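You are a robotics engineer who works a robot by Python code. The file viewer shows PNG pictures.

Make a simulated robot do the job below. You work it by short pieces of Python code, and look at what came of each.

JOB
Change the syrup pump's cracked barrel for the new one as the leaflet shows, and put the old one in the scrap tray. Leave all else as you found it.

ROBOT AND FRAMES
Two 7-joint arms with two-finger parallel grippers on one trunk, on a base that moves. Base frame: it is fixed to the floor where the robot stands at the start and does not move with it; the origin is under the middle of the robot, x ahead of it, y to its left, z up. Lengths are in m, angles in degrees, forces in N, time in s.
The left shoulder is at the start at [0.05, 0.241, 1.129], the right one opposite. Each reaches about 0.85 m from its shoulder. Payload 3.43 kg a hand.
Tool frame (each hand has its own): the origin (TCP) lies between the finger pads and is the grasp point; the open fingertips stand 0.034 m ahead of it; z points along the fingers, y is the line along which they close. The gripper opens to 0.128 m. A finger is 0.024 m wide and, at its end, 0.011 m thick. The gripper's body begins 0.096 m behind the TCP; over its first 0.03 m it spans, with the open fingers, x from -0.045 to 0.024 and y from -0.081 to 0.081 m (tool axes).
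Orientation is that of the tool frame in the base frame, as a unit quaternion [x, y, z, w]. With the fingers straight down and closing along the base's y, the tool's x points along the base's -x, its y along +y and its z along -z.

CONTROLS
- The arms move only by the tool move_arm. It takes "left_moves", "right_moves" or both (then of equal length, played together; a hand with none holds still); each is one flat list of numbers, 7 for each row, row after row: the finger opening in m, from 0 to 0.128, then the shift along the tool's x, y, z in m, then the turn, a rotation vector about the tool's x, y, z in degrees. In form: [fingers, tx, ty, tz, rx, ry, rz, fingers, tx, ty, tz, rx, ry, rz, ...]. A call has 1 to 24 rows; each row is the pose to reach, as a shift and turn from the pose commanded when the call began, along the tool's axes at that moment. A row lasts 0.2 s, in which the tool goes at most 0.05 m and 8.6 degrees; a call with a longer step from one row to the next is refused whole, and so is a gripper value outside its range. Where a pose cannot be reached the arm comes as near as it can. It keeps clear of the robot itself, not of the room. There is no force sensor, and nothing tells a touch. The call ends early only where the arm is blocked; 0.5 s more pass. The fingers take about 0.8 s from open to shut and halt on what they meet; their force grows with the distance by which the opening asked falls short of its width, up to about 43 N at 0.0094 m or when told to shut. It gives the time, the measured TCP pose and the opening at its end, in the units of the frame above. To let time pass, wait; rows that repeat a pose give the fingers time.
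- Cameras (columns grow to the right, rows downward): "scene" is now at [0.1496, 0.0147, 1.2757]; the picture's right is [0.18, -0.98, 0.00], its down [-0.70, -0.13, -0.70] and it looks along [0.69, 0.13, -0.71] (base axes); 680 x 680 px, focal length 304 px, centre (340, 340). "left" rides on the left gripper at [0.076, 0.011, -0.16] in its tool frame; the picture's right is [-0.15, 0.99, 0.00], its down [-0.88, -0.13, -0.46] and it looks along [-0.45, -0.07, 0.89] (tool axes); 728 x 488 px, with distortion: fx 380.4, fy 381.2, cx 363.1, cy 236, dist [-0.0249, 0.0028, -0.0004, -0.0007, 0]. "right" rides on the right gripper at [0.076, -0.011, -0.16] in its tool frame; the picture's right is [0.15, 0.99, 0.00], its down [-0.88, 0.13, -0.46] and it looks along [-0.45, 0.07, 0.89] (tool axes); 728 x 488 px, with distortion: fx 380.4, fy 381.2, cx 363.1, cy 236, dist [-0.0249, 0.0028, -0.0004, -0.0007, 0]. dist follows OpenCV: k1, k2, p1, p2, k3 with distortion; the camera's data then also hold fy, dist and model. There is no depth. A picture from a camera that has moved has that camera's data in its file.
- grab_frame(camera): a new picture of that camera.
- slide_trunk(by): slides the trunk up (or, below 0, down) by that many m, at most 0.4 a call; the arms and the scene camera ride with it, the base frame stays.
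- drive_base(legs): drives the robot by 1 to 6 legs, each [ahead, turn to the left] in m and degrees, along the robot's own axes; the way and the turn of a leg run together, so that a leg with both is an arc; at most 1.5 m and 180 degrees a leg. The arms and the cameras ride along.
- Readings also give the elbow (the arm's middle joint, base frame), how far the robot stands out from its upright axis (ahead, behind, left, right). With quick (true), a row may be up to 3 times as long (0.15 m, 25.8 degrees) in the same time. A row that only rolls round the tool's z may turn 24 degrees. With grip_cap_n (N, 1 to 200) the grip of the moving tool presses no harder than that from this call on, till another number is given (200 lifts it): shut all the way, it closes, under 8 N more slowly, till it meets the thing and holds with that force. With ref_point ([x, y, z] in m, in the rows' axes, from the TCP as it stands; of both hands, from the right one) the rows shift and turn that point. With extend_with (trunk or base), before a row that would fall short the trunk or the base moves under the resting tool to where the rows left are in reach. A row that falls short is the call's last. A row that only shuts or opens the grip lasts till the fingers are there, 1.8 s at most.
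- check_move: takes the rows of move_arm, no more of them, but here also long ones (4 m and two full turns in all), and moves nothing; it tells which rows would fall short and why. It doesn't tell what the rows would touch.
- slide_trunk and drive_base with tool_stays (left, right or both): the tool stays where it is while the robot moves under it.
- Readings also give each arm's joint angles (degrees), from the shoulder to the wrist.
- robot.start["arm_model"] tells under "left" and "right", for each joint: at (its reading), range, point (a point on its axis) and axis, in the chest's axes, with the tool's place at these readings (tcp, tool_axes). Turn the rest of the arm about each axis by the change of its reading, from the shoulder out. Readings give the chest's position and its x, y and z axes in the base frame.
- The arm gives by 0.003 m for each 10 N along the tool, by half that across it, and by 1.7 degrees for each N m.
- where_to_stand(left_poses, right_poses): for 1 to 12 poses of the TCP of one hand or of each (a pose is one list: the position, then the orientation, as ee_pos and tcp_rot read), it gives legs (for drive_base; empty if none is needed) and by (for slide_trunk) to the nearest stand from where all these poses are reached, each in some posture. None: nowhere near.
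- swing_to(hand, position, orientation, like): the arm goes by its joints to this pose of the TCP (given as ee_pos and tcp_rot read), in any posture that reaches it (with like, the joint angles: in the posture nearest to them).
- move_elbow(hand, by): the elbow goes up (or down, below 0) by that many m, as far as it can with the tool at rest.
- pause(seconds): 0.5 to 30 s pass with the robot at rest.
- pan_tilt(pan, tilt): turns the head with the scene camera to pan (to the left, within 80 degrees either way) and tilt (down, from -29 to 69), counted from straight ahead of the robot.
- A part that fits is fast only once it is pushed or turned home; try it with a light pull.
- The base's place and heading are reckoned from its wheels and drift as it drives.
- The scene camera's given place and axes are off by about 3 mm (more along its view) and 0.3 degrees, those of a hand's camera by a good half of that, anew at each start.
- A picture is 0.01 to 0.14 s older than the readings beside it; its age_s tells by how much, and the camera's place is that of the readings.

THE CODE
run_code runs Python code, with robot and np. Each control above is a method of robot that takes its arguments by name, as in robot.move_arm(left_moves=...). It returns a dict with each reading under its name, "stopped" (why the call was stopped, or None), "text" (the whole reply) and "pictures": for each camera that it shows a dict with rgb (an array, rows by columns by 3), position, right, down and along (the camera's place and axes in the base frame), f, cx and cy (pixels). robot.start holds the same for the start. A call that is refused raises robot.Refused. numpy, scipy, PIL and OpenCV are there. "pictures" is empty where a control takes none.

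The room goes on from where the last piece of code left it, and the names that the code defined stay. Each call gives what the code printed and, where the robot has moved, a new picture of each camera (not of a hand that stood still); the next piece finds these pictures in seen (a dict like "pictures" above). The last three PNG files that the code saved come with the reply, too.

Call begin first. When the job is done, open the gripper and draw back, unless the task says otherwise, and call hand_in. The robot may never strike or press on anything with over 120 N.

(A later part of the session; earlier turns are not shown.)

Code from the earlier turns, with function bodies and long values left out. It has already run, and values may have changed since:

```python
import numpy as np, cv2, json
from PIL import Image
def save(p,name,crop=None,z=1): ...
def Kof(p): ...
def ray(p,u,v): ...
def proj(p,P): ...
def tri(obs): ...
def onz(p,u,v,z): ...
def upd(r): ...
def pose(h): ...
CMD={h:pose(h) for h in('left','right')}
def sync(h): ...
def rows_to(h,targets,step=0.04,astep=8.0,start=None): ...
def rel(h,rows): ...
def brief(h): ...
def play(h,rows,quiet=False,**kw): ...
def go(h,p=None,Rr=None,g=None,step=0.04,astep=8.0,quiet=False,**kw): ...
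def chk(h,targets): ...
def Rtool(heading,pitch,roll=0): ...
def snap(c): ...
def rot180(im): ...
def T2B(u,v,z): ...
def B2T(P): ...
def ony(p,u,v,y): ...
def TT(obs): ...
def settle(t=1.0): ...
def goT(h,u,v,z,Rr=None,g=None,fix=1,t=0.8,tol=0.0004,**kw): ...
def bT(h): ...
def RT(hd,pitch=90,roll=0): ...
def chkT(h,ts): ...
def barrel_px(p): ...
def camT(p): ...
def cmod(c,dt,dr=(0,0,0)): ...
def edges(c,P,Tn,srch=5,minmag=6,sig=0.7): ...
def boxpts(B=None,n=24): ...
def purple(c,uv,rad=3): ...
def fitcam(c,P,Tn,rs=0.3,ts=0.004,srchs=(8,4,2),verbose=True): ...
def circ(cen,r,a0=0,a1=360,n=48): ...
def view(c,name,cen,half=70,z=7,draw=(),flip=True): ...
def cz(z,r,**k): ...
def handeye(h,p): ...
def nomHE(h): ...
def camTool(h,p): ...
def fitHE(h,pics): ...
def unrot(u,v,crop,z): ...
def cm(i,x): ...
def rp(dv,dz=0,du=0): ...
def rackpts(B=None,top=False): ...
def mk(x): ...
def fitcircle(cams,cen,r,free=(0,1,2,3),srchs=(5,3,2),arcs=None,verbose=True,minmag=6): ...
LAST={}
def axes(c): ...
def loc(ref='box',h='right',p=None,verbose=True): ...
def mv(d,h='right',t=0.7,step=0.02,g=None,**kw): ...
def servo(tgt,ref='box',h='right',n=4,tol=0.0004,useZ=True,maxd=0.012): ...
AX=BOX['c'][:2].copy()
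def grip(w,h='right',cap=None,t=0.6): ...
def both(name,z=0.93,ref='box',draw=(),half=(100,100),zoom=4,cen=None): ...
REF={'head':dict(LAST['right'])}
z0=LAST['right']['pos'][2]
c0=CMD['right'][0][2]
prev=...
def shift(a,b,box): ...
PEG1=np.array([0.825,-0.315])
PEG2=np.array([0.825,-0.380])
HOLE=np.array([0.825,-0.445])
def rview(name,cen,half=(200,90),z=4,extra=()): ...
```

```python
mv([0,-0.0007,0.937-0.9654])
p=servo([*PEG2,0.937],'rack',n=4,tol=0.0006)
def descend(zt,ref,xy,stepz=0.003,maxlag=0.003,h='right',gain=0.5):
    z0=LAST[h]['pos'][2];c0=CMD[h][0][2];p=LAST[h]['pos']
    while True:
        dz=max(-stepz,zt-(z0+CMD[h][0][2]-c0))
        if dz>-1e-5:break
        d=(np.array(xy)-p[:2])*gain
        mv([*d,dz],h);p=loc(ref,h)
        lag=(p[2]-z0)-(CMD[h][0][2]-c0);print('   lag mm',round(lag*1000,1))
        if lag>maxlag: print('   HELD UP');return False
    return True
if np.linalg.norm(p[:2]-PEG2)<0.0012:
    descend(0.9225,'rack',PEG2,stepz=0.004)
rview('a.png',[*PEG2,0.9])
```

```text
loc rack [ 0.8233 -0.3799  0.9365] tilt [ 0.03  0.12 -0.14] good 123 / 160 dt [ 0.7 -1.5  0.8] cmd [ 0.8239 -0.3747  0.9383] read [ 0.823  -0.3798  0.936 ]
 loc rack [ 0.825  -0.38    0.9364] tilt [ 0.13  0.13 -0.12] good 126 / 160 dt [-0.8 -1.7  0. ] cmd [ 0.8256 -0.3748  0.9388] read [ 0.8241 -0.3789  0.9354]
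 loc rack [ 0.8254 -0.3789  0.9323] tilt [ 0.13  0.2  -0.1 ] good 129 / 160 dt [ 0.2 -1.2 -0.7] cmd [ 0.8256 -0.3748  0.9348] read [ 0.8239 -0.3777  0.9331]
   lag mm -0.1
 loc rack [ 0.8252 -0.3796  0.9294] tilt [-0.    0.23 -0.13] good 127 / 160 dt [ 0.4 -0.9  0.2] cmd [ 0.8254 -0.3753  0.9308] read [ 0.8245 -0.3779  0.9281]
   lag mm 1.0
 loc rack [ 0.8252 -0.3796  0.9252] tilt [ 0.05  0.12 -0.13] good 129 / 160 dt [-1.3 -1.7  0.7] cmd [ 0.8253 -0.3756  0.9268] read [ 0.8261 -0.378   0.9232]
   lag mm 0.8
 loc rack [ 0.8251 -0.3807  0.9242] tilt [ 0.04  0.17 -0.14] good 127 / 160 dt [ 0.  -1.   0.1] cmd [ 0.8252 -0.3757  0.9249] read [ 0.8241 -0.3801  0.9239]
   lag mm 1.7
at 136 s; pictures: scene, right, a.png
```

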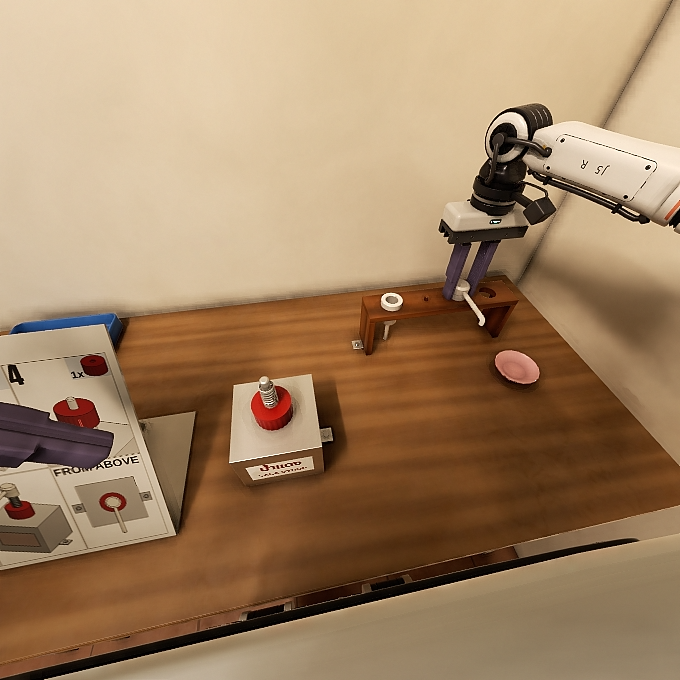

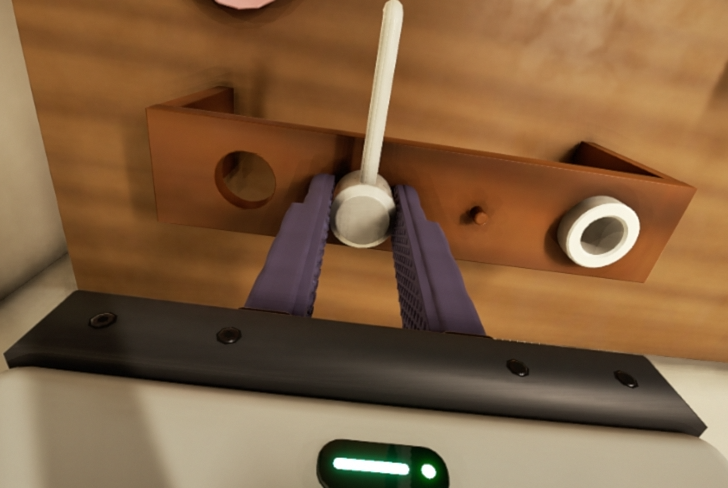

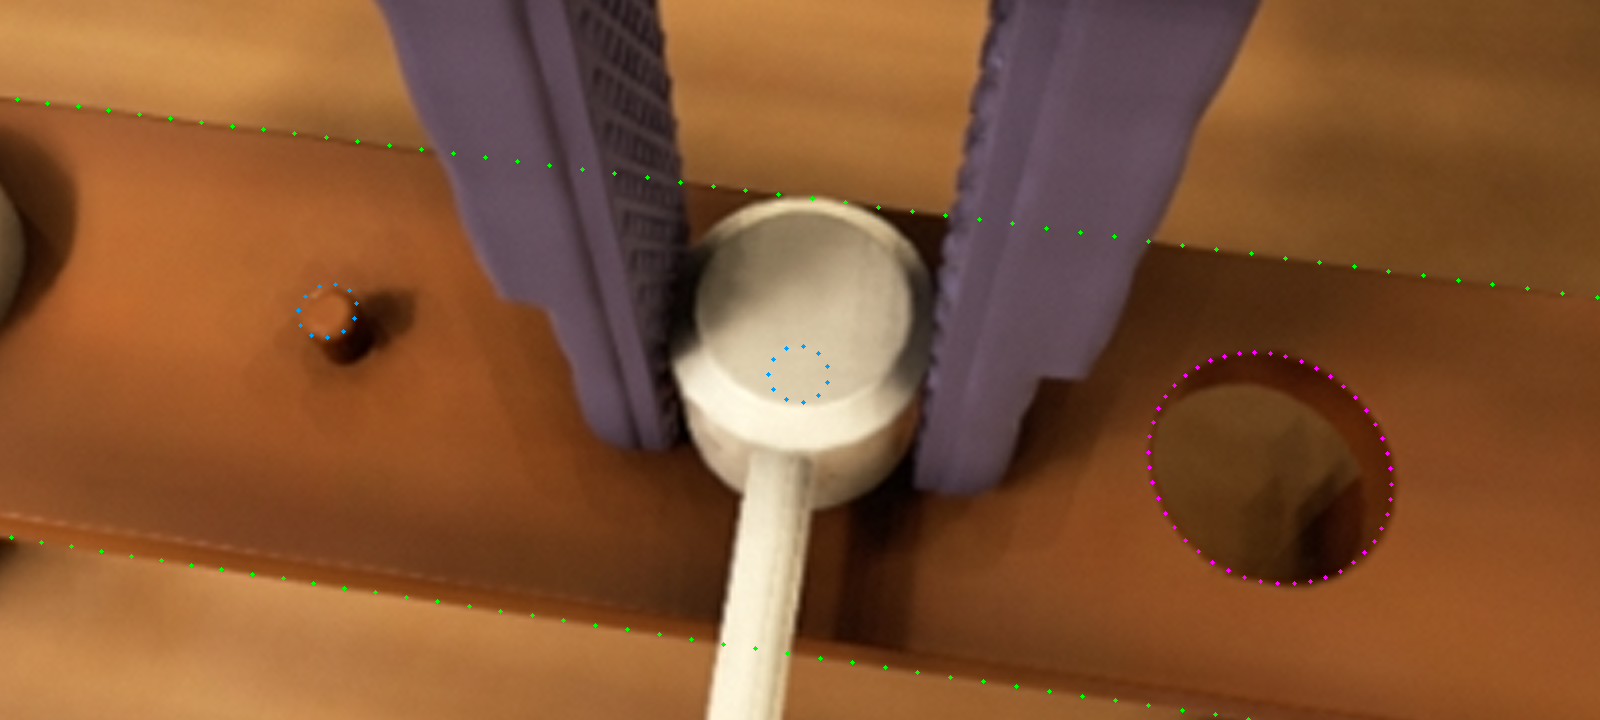

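```python
mv([0,0,-0.0012]);p=loc('rack')
REF['head_peg']=dict(LAST['right'])
grip(0.048);p=loc('rack')
print(shift(REF['head_peg']['c']['rgb'],LAST['right']['c']['rgb'],(345,150,385,245)))
rview('a.png',[*PEG2,0.9],(120,130),4)
```

```text
loc rack [ 0.8242 -0.3803  0.9233] tilt [ 0.05  0.1  -0.14] good 122 / 160 dt [-0.3 -2.1 -0.1] cmd [ 0.8252 -0.3757  0.9237] read [ 0.8238 -0.3809  0.9227]
 grip 0.048
 loc rack [ 0.8242 -0.3801  0.9228] tilt [-0.02  0.05 -0.12] good 127 / 160 dt [-0.3 -2.2 -0.2] cmd [ 0.8252 -0.3757  0.9237] read [ 0.8237 -0.3806  0.9222]
(array([-0.33,  1.  ]), 0.92)
at 139 s; pictures: scene, right, a.png
```

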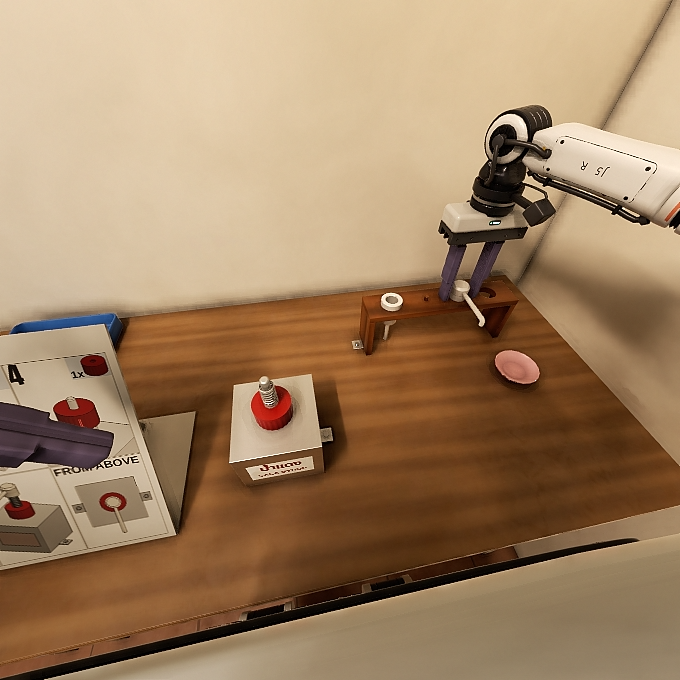

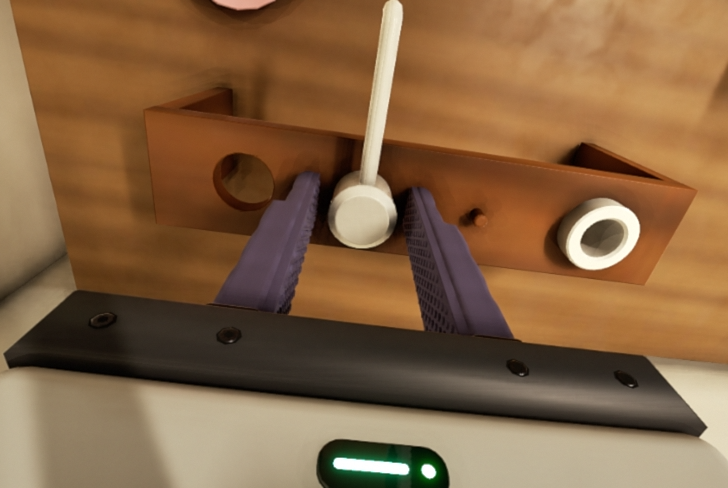

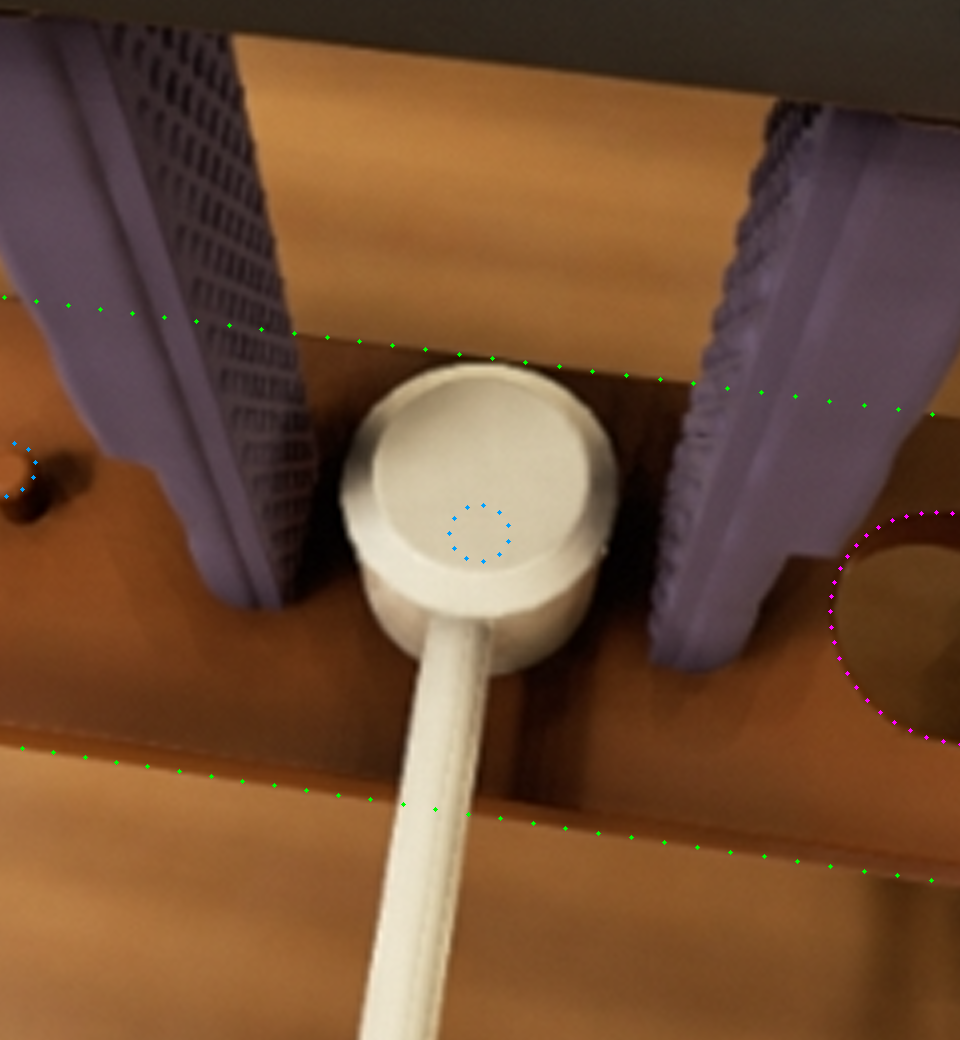

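```python
mv([0,0,0.05],t=0.3);loc('rack');REF['head_parked']=dict(LAST['right'])
goT('right',0.78,-0.28,1.03,fix=0,t=0.5)
goT('right',0.6355,-0.0115,1.03,fix=0,g=0.04)
servo([*AX,1.03],n=1,tol=0.001)
REF['nohead']=dict(LAST['right'])
both('b.png',0.94,half=(60,60),zoom=7,draw=[cz(0.911,0.0268),cz(0.953,0.01),cz(0.966,0.006)])
mv([0,0,0.960-LAST['right']['pos'][2]])
servo([*AX,0.960],n=3,tol=0.0005)
both('a.png',0.93,half=(70,70),zoom=6)
```

```text
Traceback (most recent call last):
  File "code37", line 2, in <module>
    mv([0,0,0.05],t=0.3);loc('rack');REF['head_parked']=dict(LAST['right'])
    ~~^^^^^^^^^^^^^^^^^^
  File "code26", line 22, in mv
    if t: settle(t)
          ~~~~~~^^^
  File "code14", line 14, in settle
    return upd(robot.pause(seconds=t))
               ~~~~~~~~~~~^^^^^^^^^^^
Refused: 0.3 is not a number from 0.5 to 30
at 140 s; pictures: scene, right
```

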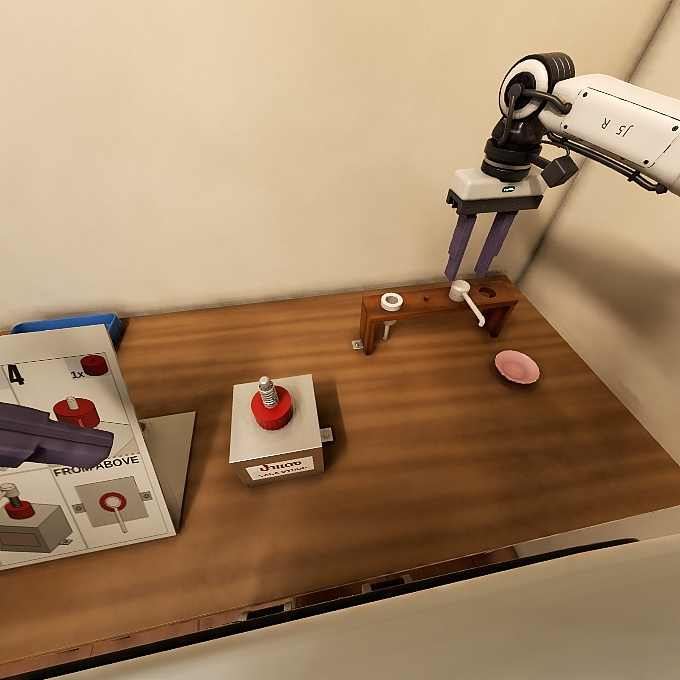

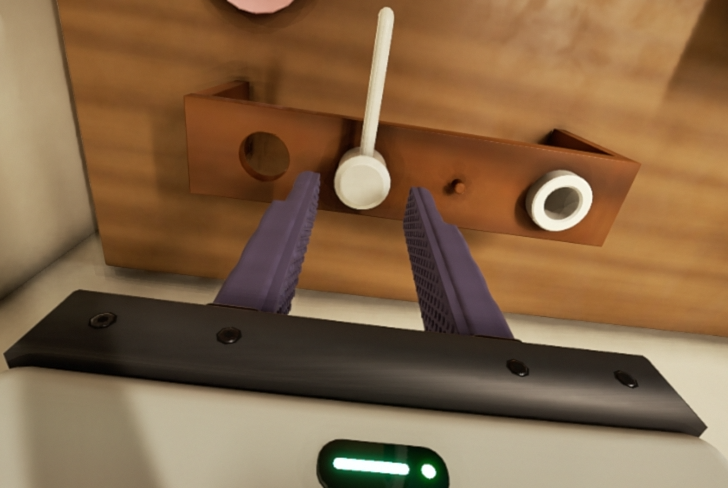

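```python
settle(0.5);loc('rack');REF['head_parked']=dict(LAST['right'])
goT('right',0.78,-0.28,1.03,fix=0,t=0.5)
goT('right',0.6355,-0.0115,1.03,fix=0,g=0.04)
servo([*AX,1.03],n=1,tol=0.001)
REF['nohead']=dict(LAST['right'])
both('b.png',0.94,half=(60,60),zoom=7,draw=[cz(0.911,0.0268),cz(0.953,0.01),cz(0.966,0.006)])
mv([0,0,0.960-LAST['right']['pos'][2]])
servo([*AX,0.960],n=3,tol=0.0005)
both('a.png',0.93,half=(70,70),zoom=6)
```

```text
loc rack [ 0.8249 -0.3803  0.9712] tilt [ 0.1   0.06 -0.17] good 122 / 160 dt [ 0.1 -0.1  0.4] cmd [ 0.8252 -0.3757  0.9737] read [ 0.8243 -0.3787  0.9708]
right T [ 0.7809 -0.2856  1.0283] err mm [ 0.9 -5.6 -1.7] rot err [ 0.09  0.13 -0.31] grip 0.048 J [103.5, 39.0, -86.5, 81.4, -81.0, 103.3, -136.3] elb [ 0.56 -0.47  1.19] t 142.4
right T [ 0.6339 -0.0173  1.0283] err mm [-1.6 -5.8 -1.7] rot err [ 0.2   0.16 -0.31] grip 0.0401 J [107.2, 7.4, -84.3, 94.0, -72.2, 96.3, -91.6] elb [ 0.61 -0.31  1.22] t 145.2
 loc box [ 0.6347 -0.0146  1.0304] tilt [ 0.11  0.19 -0.17] good 80 / 96 dt [-1.   2.1  3. ] cmd [ 0.6355 -0.0115  1.03  ] read [ 0.6339 -0.0173  1.0283]
 loc box [ 0.6341 -0.0113  1.0304] tilt [ 0.06  0.15 -0.15] good 80 / 96 dt [-0.6  1.5  2.9] cmd [ 0.6348 -0.0094  1.0296] read [ 0.6336 -0.0135  1.0276]
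 loc box [ 0.6335 -0.0114  0.9603] tilt [ 0.15  0.13 -0.15] good 74 / 96 dt [-0.   1.3  2.2] cmd [ 0.6348 -0.0094  0.9591] read [ 0.633  -0.0131  0.9576]
 loc box [ 0.6346 -0.0116  0.9603] tilt [ 0.16  0.14 -0.15] good 73 / 96 dt [-0.5  0.1  3.3] cmd [ 0.6353 -0.0105  0.9588] read [ 0.6353 -0.0131  0.9572]
 loc box [ 0.6343 -0.0124  0.9605] tilt [ 0.    0.13 -0.14] good 73 / 96 dt [-0.6  1.3  2.9] cmd [ 0.6349 -0.0112  0.9586] read [ 0.6353 -0.0143  0.9569]
at 151 s; pictures: scene, right, b.png, a.png
```

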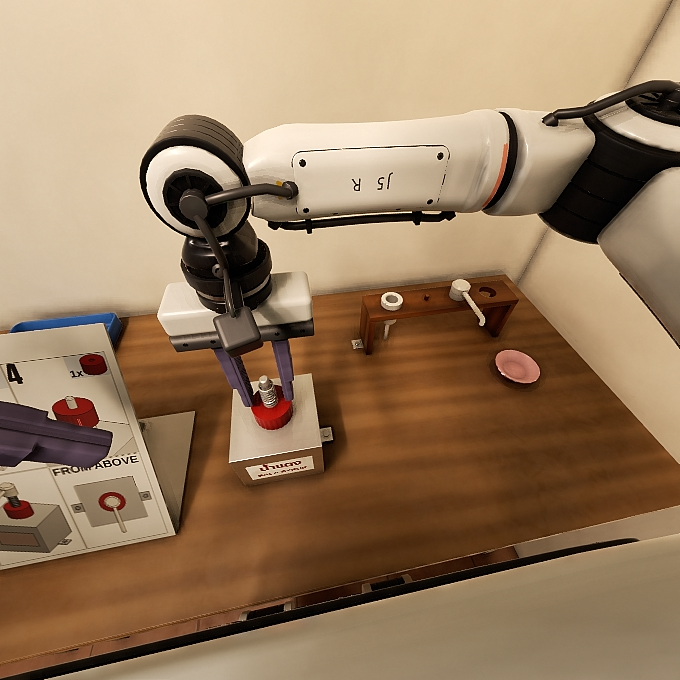

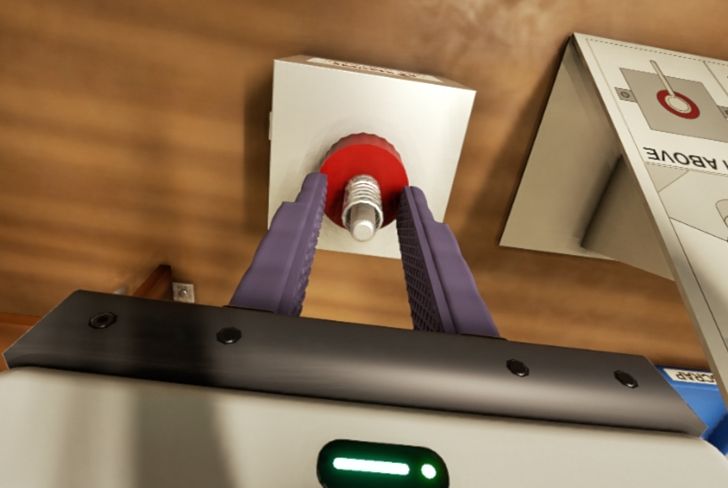

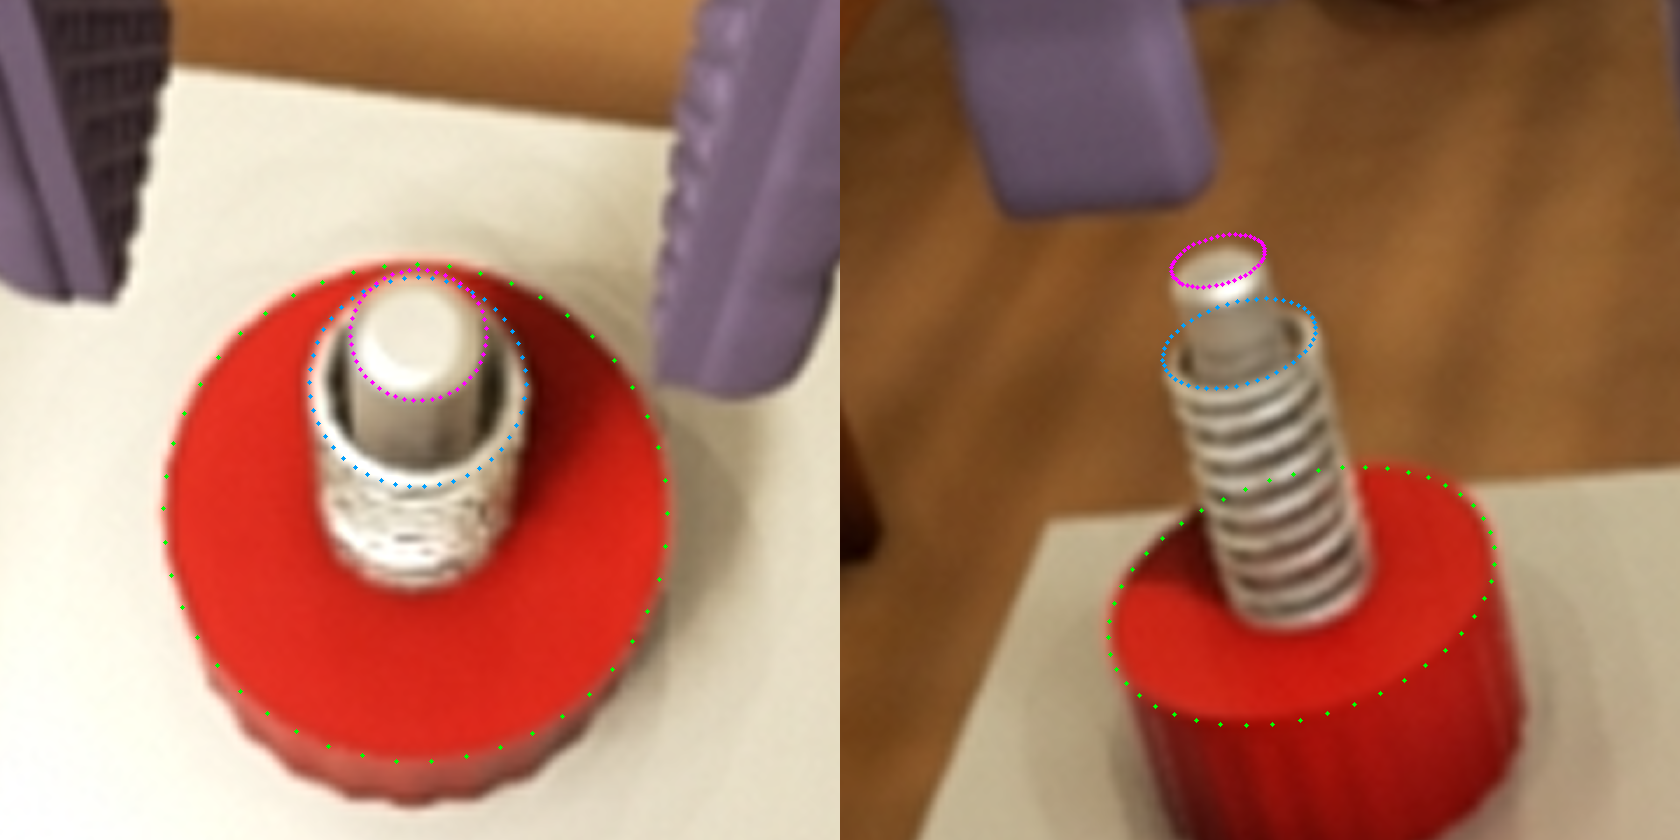

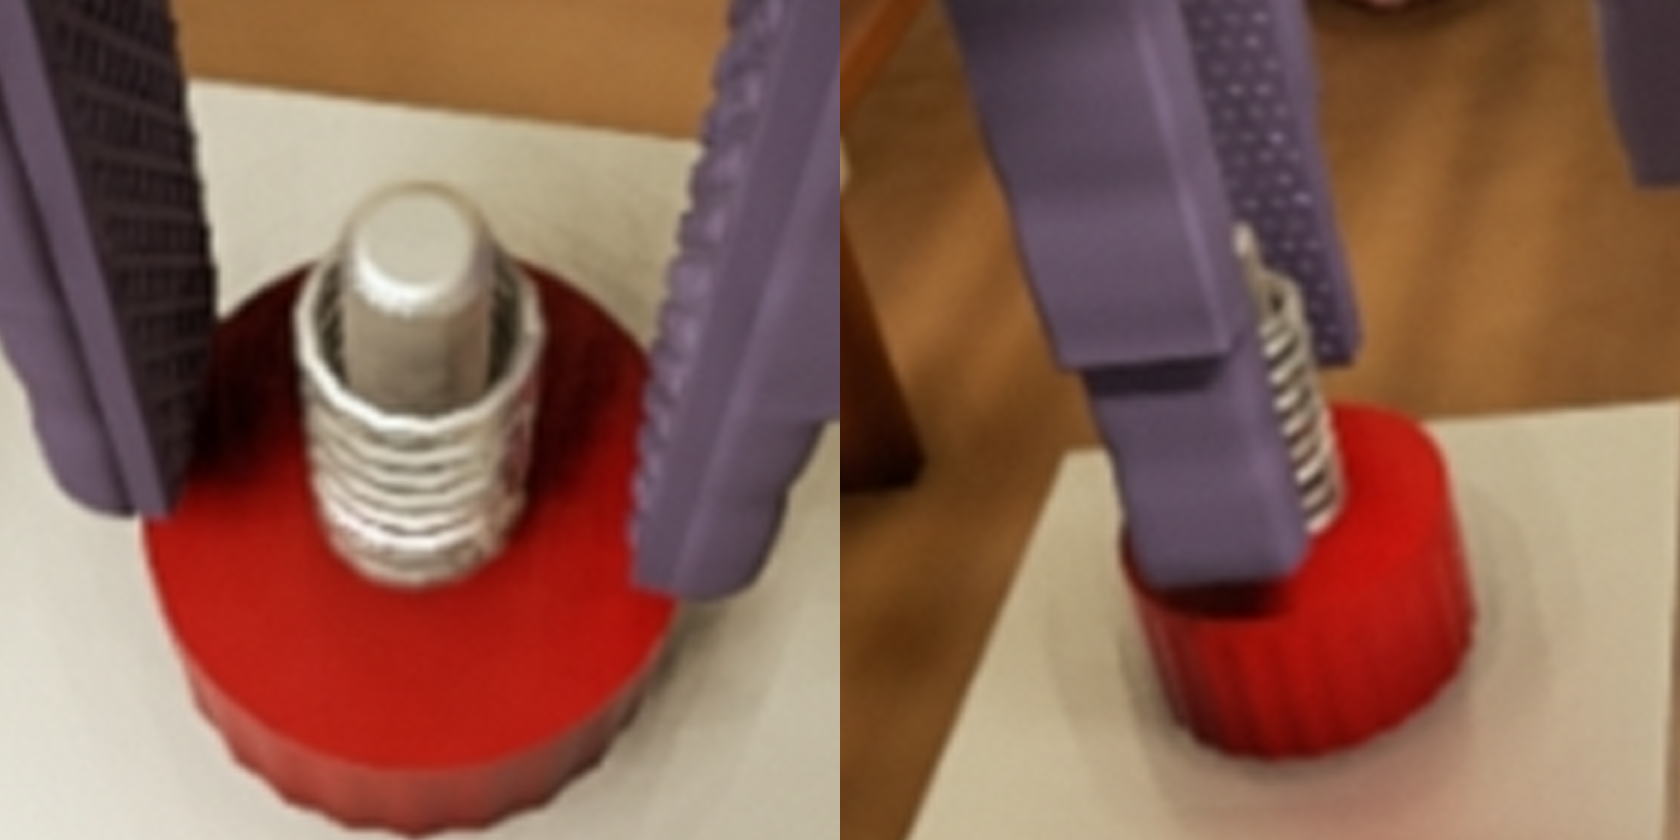

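```python
grip(0.0,cap=15,t=0.8);loc();REF['spring']=dict(LAST['right'])
both('b.png',0.93,half=(70,70),zoom=6)
def ascend(dz,ref,xy,stepz=0.01,maxlag=0.003,h='right',gain=0.5):
    z0=LAST[h]['pos'][2];c0=CMD[h][0][2];p=LAST[h]['pos']
    while CMD[h][0][2]-c0<dz-1e-5:
        d=(np.array(xy)-p[:2])*gain
        mv([*d,min(stepz,dz-(CMD[h][0][2]-c0))],h,step=0.005,t=0.5);p=loc(ref,h)
        lag=(CMD[h][0][2]-c0)-(p[2]-z0);print('   lag mm',round(lag*1000,1))
        if lag>maxlag: print('   HELD BACK');return False
    return True
if ascend(0.005,'box',AX): ascend(0.06,'box',AX,stepz=0.015)
both('a.png',0.96,half=(80,80),zoom=5)
```

```text
grip 0.0197
 loc box [ 0.6344 -0.0125  0.9599] tilt [ 0.    0.14 -0.19] good 74 / 96 dt [-0.5  1.3  2.9] cmd [ 0.6349 -0.0112  0.9586] read [ 0.6353 -0.0144  0.9565]
 loc box [ 0.6338 -0.0128  0.9649] tilt [ 0.14  0.14 -0.17] good 76 / 96 dt [-0.9  1.3  2.3] cmd [ 0.6347 -0.0112  0.9636] read [ 0.633  -0.0136  0.9616]
   lag mm -0.0
 loc box [ 0.6341 -0.0124  0.9813] tilt [ 0.12  0.16 -0.14] good 77 / 96 dt [-0.8  1.7  3.1] cmd [ 0.6348 -0.0111  0.9786] read [ 0.6349 -0.0149  0.9792]
   lag mm -1.3
 loc box [ 0.6339 -0.0125  0.996 ] tilt [ 0.15  0.11 -0.14] good 74 / 96 dt [-0.3  0.9  2.9] cmd [ 0.6347 -0.0111  0.9936] read [ 0.6332 -0.0138  0.9923]
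   lag mm -1.0
 loc box [ 0.6341 -0.0111  1.0094] tilt [ 0.11  0.1  -0.13] good 72 / 96 dt [0.1 0.3 2.3] cmd [ 0.6347 -0.0111  1.0086] read [ 0.6338 -0.0135  1.0051]
   lag mm 0.5
 loc box [ 0.6348 -0.0123  1.025 ] tilt [ 0.18  0.17 -0.13] good 76 / 96 dt [-0.4  1.8  2.5] cmd [ 0.6347 -0.0118  1.0236] read [ 0.6341 -0.014   1.0216]
   lag mm -0.1
at 161 s; pictures: scene, right, b.png, a.png
```

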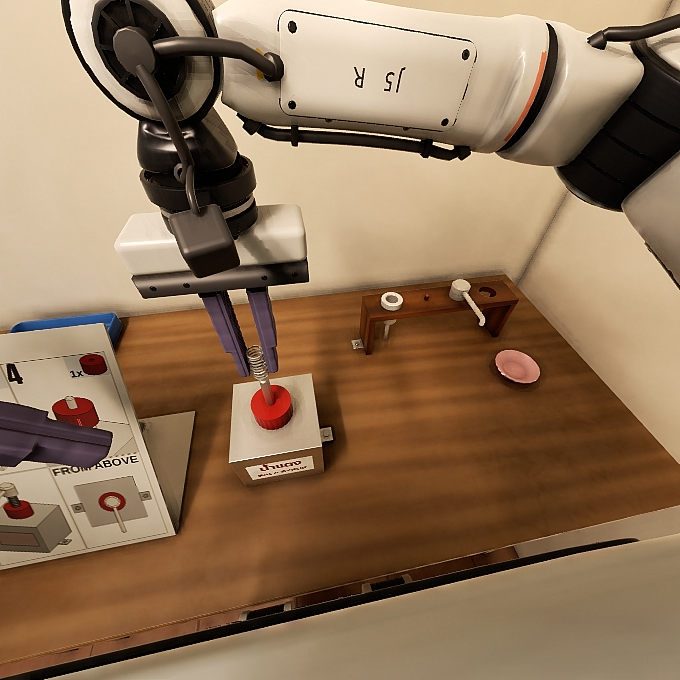

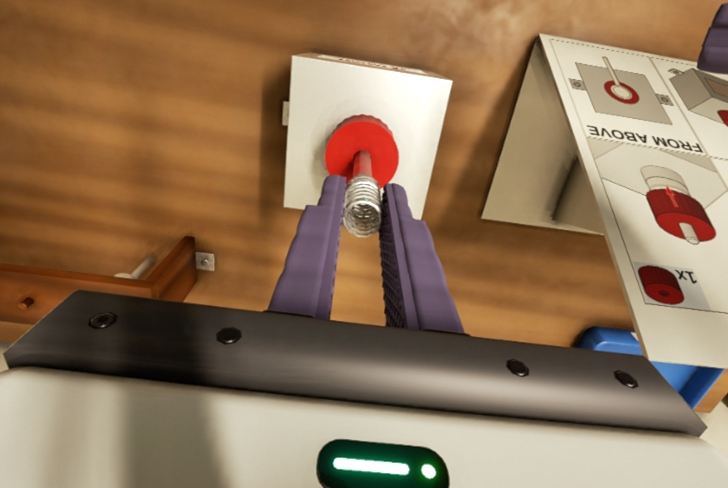

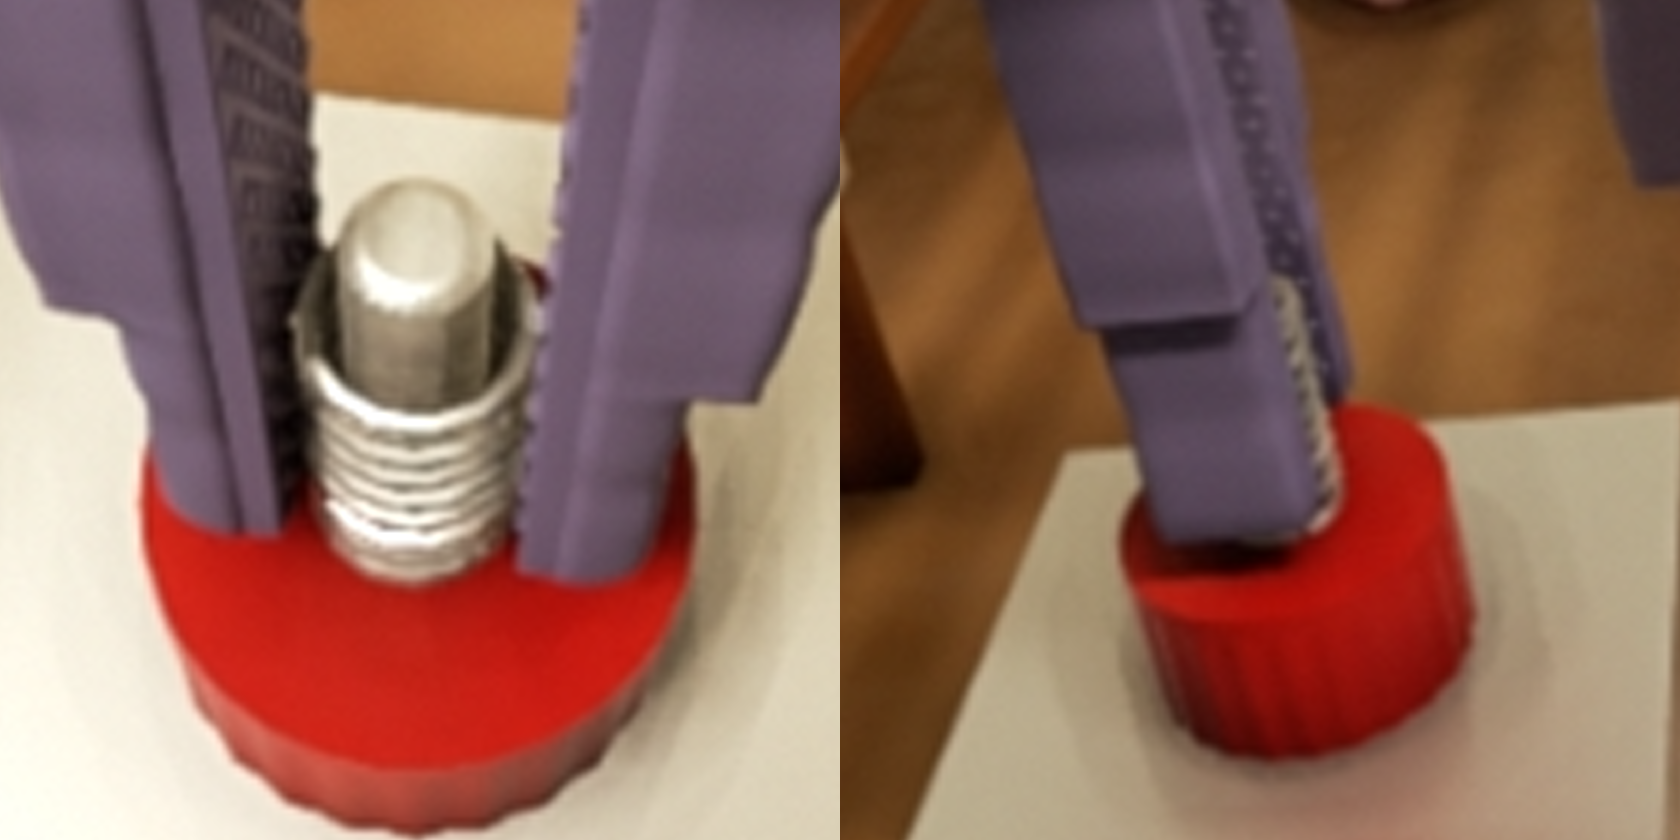

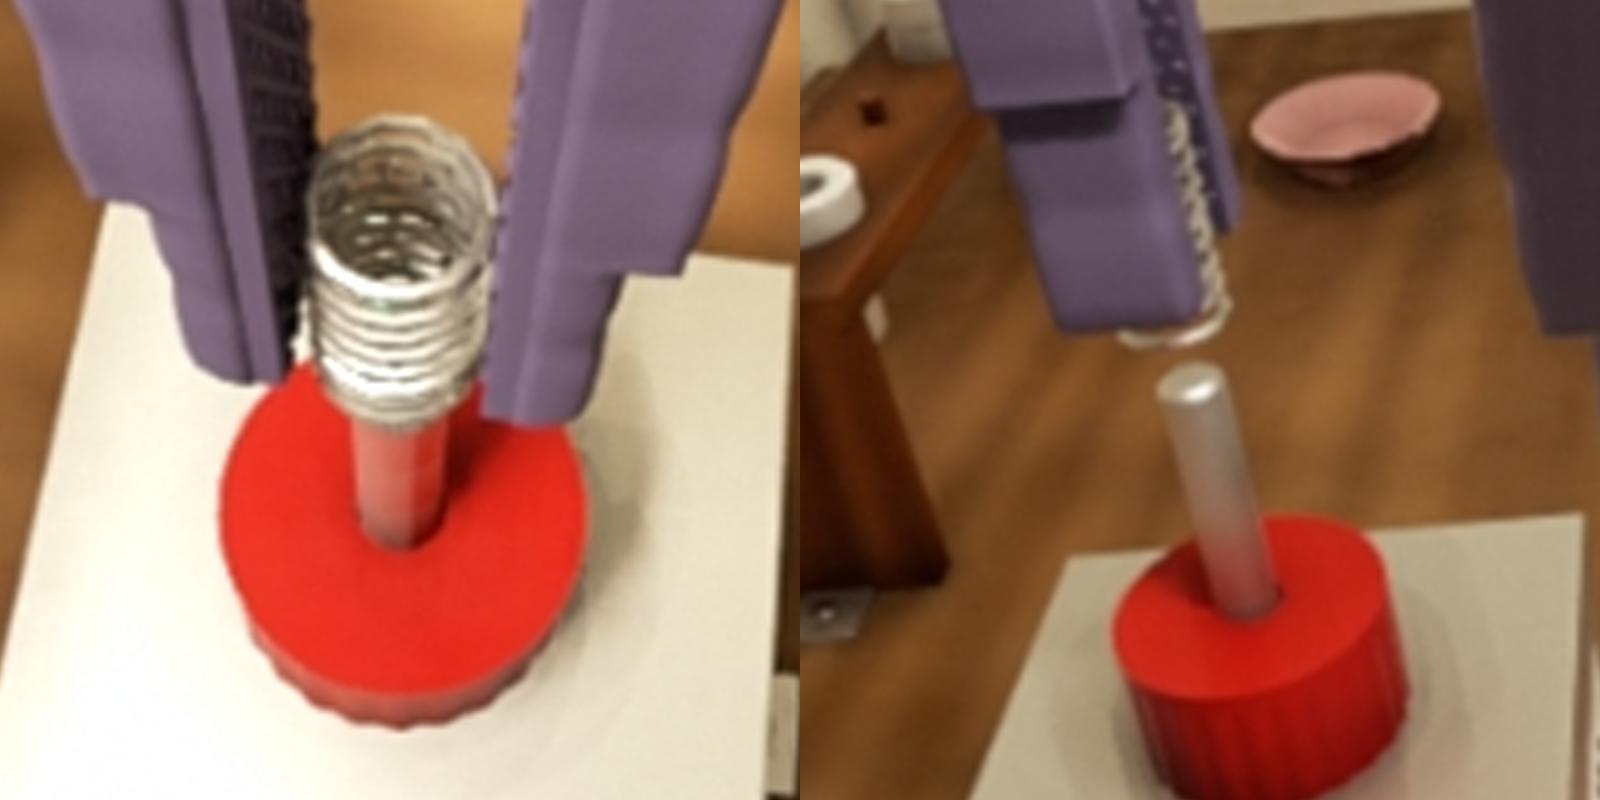

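```python
REF['spring_free']=dict(LAST['right']);REF['nospring_l']=LAST['lc']
mv([0,0,0.02],t=0)
goT('right',0.80,-0.28,1.03,fix=0,t=0.5)
goT('right',0.8252,-0.311,0.975,fix=0)
servo([*PEG1,0.975],'rack',n=1,tol=0.001)
mv([0,0,0.948-LAST['right']['pos'][2]])
p=servo([*PEG1,0.948],'rack',n=3,tol=0.0008)
if np.linalg.norm(p[:2]-PEG1)<0.0016:
    descend(0.9335,'rack',PEG1,stepz=0.005)
rview('a.png',[*PEG1,0.9])
```

```text
right T [ 0.7965 -0.2813  1.0237] err mm [-3.5 -1.3 -6.3] rot err [ 0.09  0.13 -0.31] grip 0.0197 J [103.7, 36.0, -87.4, 76.5, -81.4, 102.8, -138.4] elb [ 0.56 -0.46  1.19] t 164.6
right T [ 0.8215 -0.3119  0.9722] err mm [-3.7 -0.9 -2.8] rot err [ 0.11  0.02 -0.2 ] grip 0.0197 J [98.4, 37.0, -89.2, 71.4, -85.4, 97.6, -145.5] elb [ 0.56 -0.46  1.16] t 166.3
 loc rack [ 0.8236 -0.3131  0.9714] tilt [ 0.1  -0.04 -0.01] good 116 / 160 dt [ 0.4 -1.7 -0.8] cmd [ 0.8252 -0.311   0.975 ] read [ 0.8215 -0.3119  0.9722]
 loc rack [ 0.8253 -0.3154  0.9756] tilt [ 0.03 -0.07 -0.  ] good 110 / 160 dt [ 0.9 -1.3 -0.9] cmd [ 0.8266 -0.3129  0.9786] read [ 0.825  -0.3154  0.975 ]
 loc rack [ 0.8261 -0.3156  0.9476] tilt [ 0.06 -0.01 -0.04] good 133 / 160 dt [-0.  -1.8 -1.2] cmd [ 0.8266 -0.3129  0.951 ] read [ 0.8253 -0.3153  0.9469]
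 loc rack [ 0.8251 -0.3156  0.9487] tilt [ 0.06 -0.03 -0.07] good 130 / 160 dt [-0.8 -1.  -1.3] cmd [ 0.8255 -0.3123  0.9513] read [ 0.8253 -0.3148  0.9486]
 loc rack [ 0.8251 -0.3157  0.9447] tilt [ 0.1   0.01 -0.04] good 130 / 160 dt [ 0.7 -1.1 -0.8] cmd [ 0.8255 -0.312   0.9463] read [ 0.8235 -0.3152  0.945 ]
   lag mm 1.0
 loc rack [ 0.8251 -0.3154  0.9399] tilt [ 0.03 -0.01 -0.04] good 133 / 160 dt [ 0.4 -0.9  0.9] cmd [ 0.8254 -0.3116  0.9413] read [ 0.8242 -0.3149  0.9397]
   lag mm 1.2
 loc rack [ 0.8252 -0.3145  0.9343] tilt [ 0.08 -0.05 -0.01] good 134 / 160 dt [ 0.9 -1.2 -0.6] cmd [ 0.8254 -0.3114  0.9363] read [ 0.8246 -0.3142  0.9351]
   lag mm 0.6
 loc rack [ 0.8258 -0.3148  0.9333] tilt [ 0.05 -0.04 -0.01] good 134 / 160 dt [ 0.5 -1.1 -0.6] cmd [ 0.8253 -0.3117  0.9361] read [ 0.8249 -0.3138  0.9332]
   lag mm -0.2
at 175 s; pictures: scene, right, a.png
```

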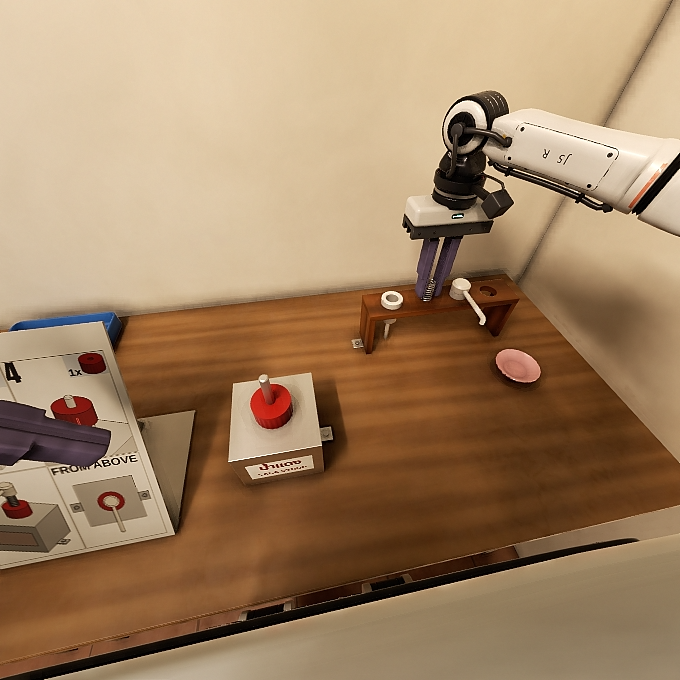

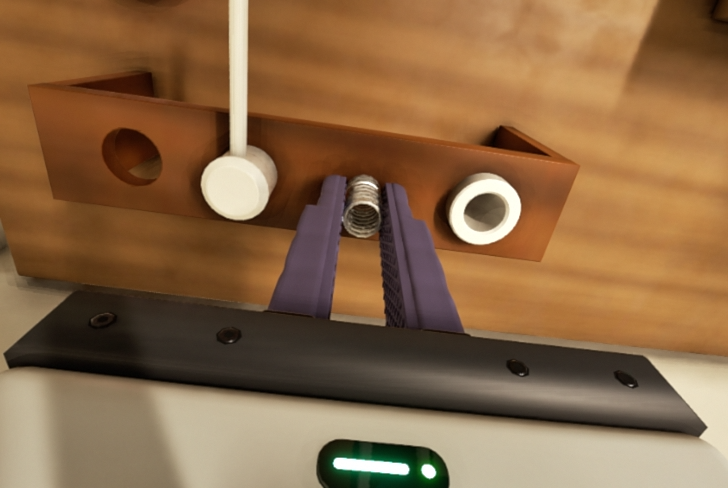

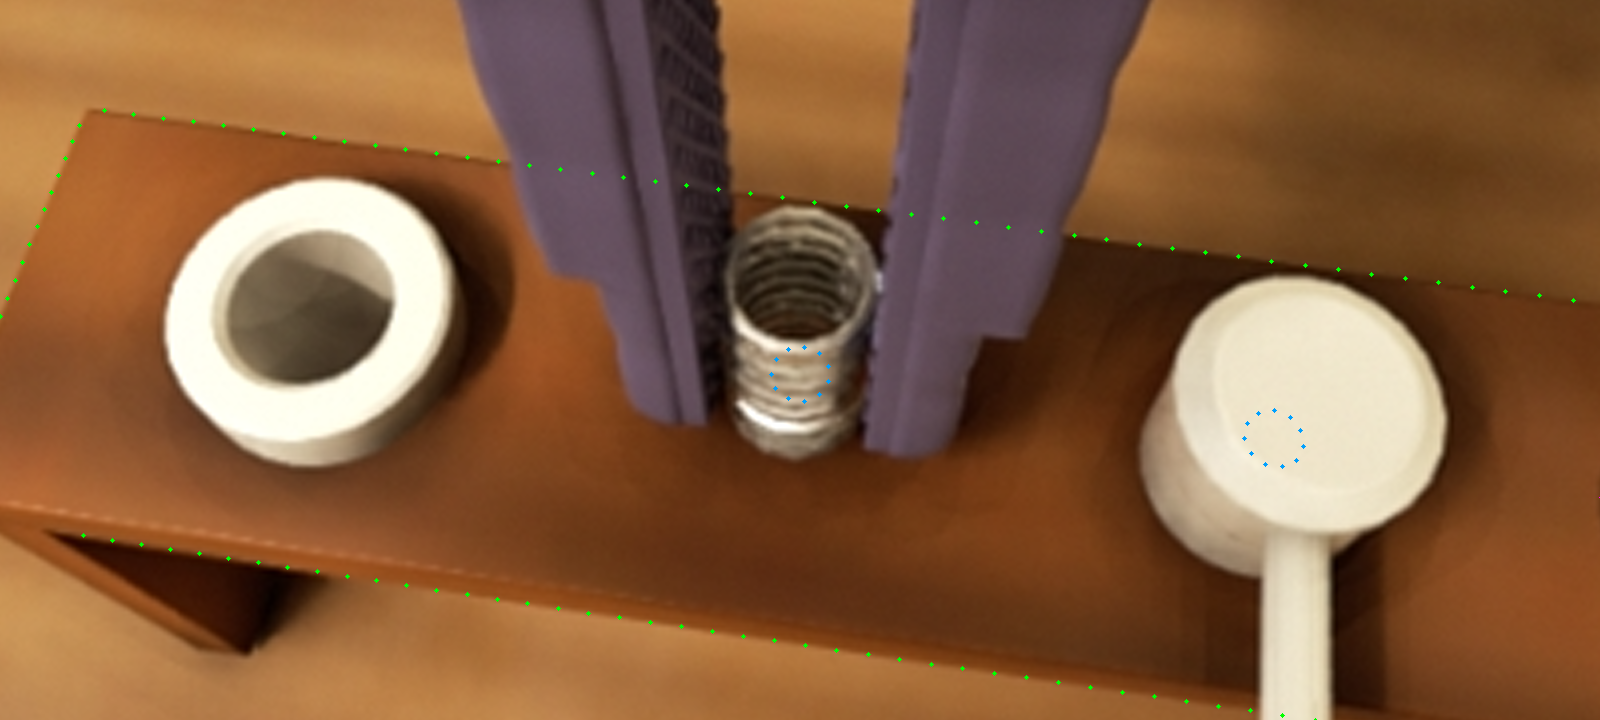

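```python
REF['spring_peg']=dict(LAST['right'])
grip(0.038);loc('rack')
print(shift(REF['spring_peg']['c']['rgb'],LAST['right']['c']['rgb'],(349,178,377,236)))
mv([0,0,0.06],t=0.5);loc('rack');REF['spring_parked']=dict(LAST['right'])
rview('b.png',[*PEG1,0.9])
goT('right',0.78,-0.26,1.03,fix=0,t=0.5)
goT('right',0.635,-0.0115,1.03,fix=0,g=0.075)
servo([*AX,1.03],n=1,tol=0.001)
REF['nospring']=dict(LAST['right'])
print(fitcircle([LAST['right']['c'],REF['nospring_l']],[*AX,0.911],0.0268))
mv([0,0,0.921-LAST['right']['pos'][2]])
servo([*AX,0.921],n=3,tol=0.0005)
both('a.png',0.91,half=(100,100),zoom=4)
```

```text
grip 0.0378
 loc rack [ 0.8258 -0.3148  0.9334] tilt [ 0.06 -0.05 -0.02] good 134 / 160 dt [ 0.4 -1.1 -0.6] cmd [ 0.8253 -0.3117  0.9361] read [ 0.8249 -0.3139  0.9332]
(array([ 0.17, -0.17]), 0.9)
 loc rack [ 0.827  -0.3161  0.996 ] tilt [0.02 0.02 0.  ] good 108 / 160 dt [ 0.4 -0.9 -0.1] cmd [ 0.8253 -0.3117  0.9961] read [ 0.8263 -0.3152  0.9953]
right T [ 0.7798 -0.2641  1.0309] err mm [-0.2 -4.1  0.9] rot err [ 0.11  0.02 -0.2 ] grip 0.0378 J [104.1, 36.3, -86.6, 81.1, -80.3, 103.2, -134.0] elb [ 0.56 -0.46  1.19] t 179.7
right T [ 0.6309 -0.0139  1.0284] err mm [-4.1 -2.4 -1.6] rot err [ 0.11  0.02 -0.2 ] grip 0.0751 J [106.9, 6.7, -83.1, 93.8, -72.5, 97.3, -91.0] elb [ 0.61 -0.31  1.22] t 182.5
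 loc box [ 0.6315 -0.0115  1.0329] tilt [ 0.12 -0.03 -0.1 ] good 87 / 96 dt [-0.7  1.3  2.1] cmd [ 0.635  -0.0115  1.03  ] read [ 0.6309 -0.0139  1.0284]
 loc box [ 0.6352 -0.0121  1.0303] tilt [ 0.09  0.01 -0.11] good 87 / 96 dt [-1.4  1.8  3.1] cmd [ 0.6375 -0.0125  1.0271] read [ 0.6352 -0.0133  1.0263]
circle [ 0.634  -0.0126  0.9117  0.0268] med 0.12 n 90
[ 0.63397925 -0.0126499   0.91172581  0.02677078]
 loc box [ 0.6363 -0.0152  0.9185] tilt [ 0.06  0.14 -0.07] good 70 / 96 dt [-1.1  0.5  3.6] cmd [ 0.6375 -0.0125  0.9178] read [ 0.6358 -0.0166  0.915 ]
 loc box [ 0.634  -0.0117  0.9215] tilt [ 0.12  0.15 -0.07] good 71 / 96 dt [-0.4  1.8  2.7] cmd [ 0.6352 -0.0099  0.9204] read [ 0.6332 -0.0135  0.9175]
 loc box [ 0.634  -0.0117  0.9214] tilt [ 0.11  0.14 -0.1 ] good 72 / 96 dt [-0.4  1.9  2.7] cmd [ 0.6352 -0.0105  0.92  ] read [ 0.6332 -0.0135  0.9175]
 loc box [ 0.6338 -0.0127  0.9214] tilt [ 0.07  0.08 -0.09] good 70 / 96 dt [0.4 1.2 4.2] cmd [ 0.6352 -0.0111  0.9197] read [ 0.6335 -0.0149  0.9169]
at 190 s; pictures: scene, right, b.png, a.png
```

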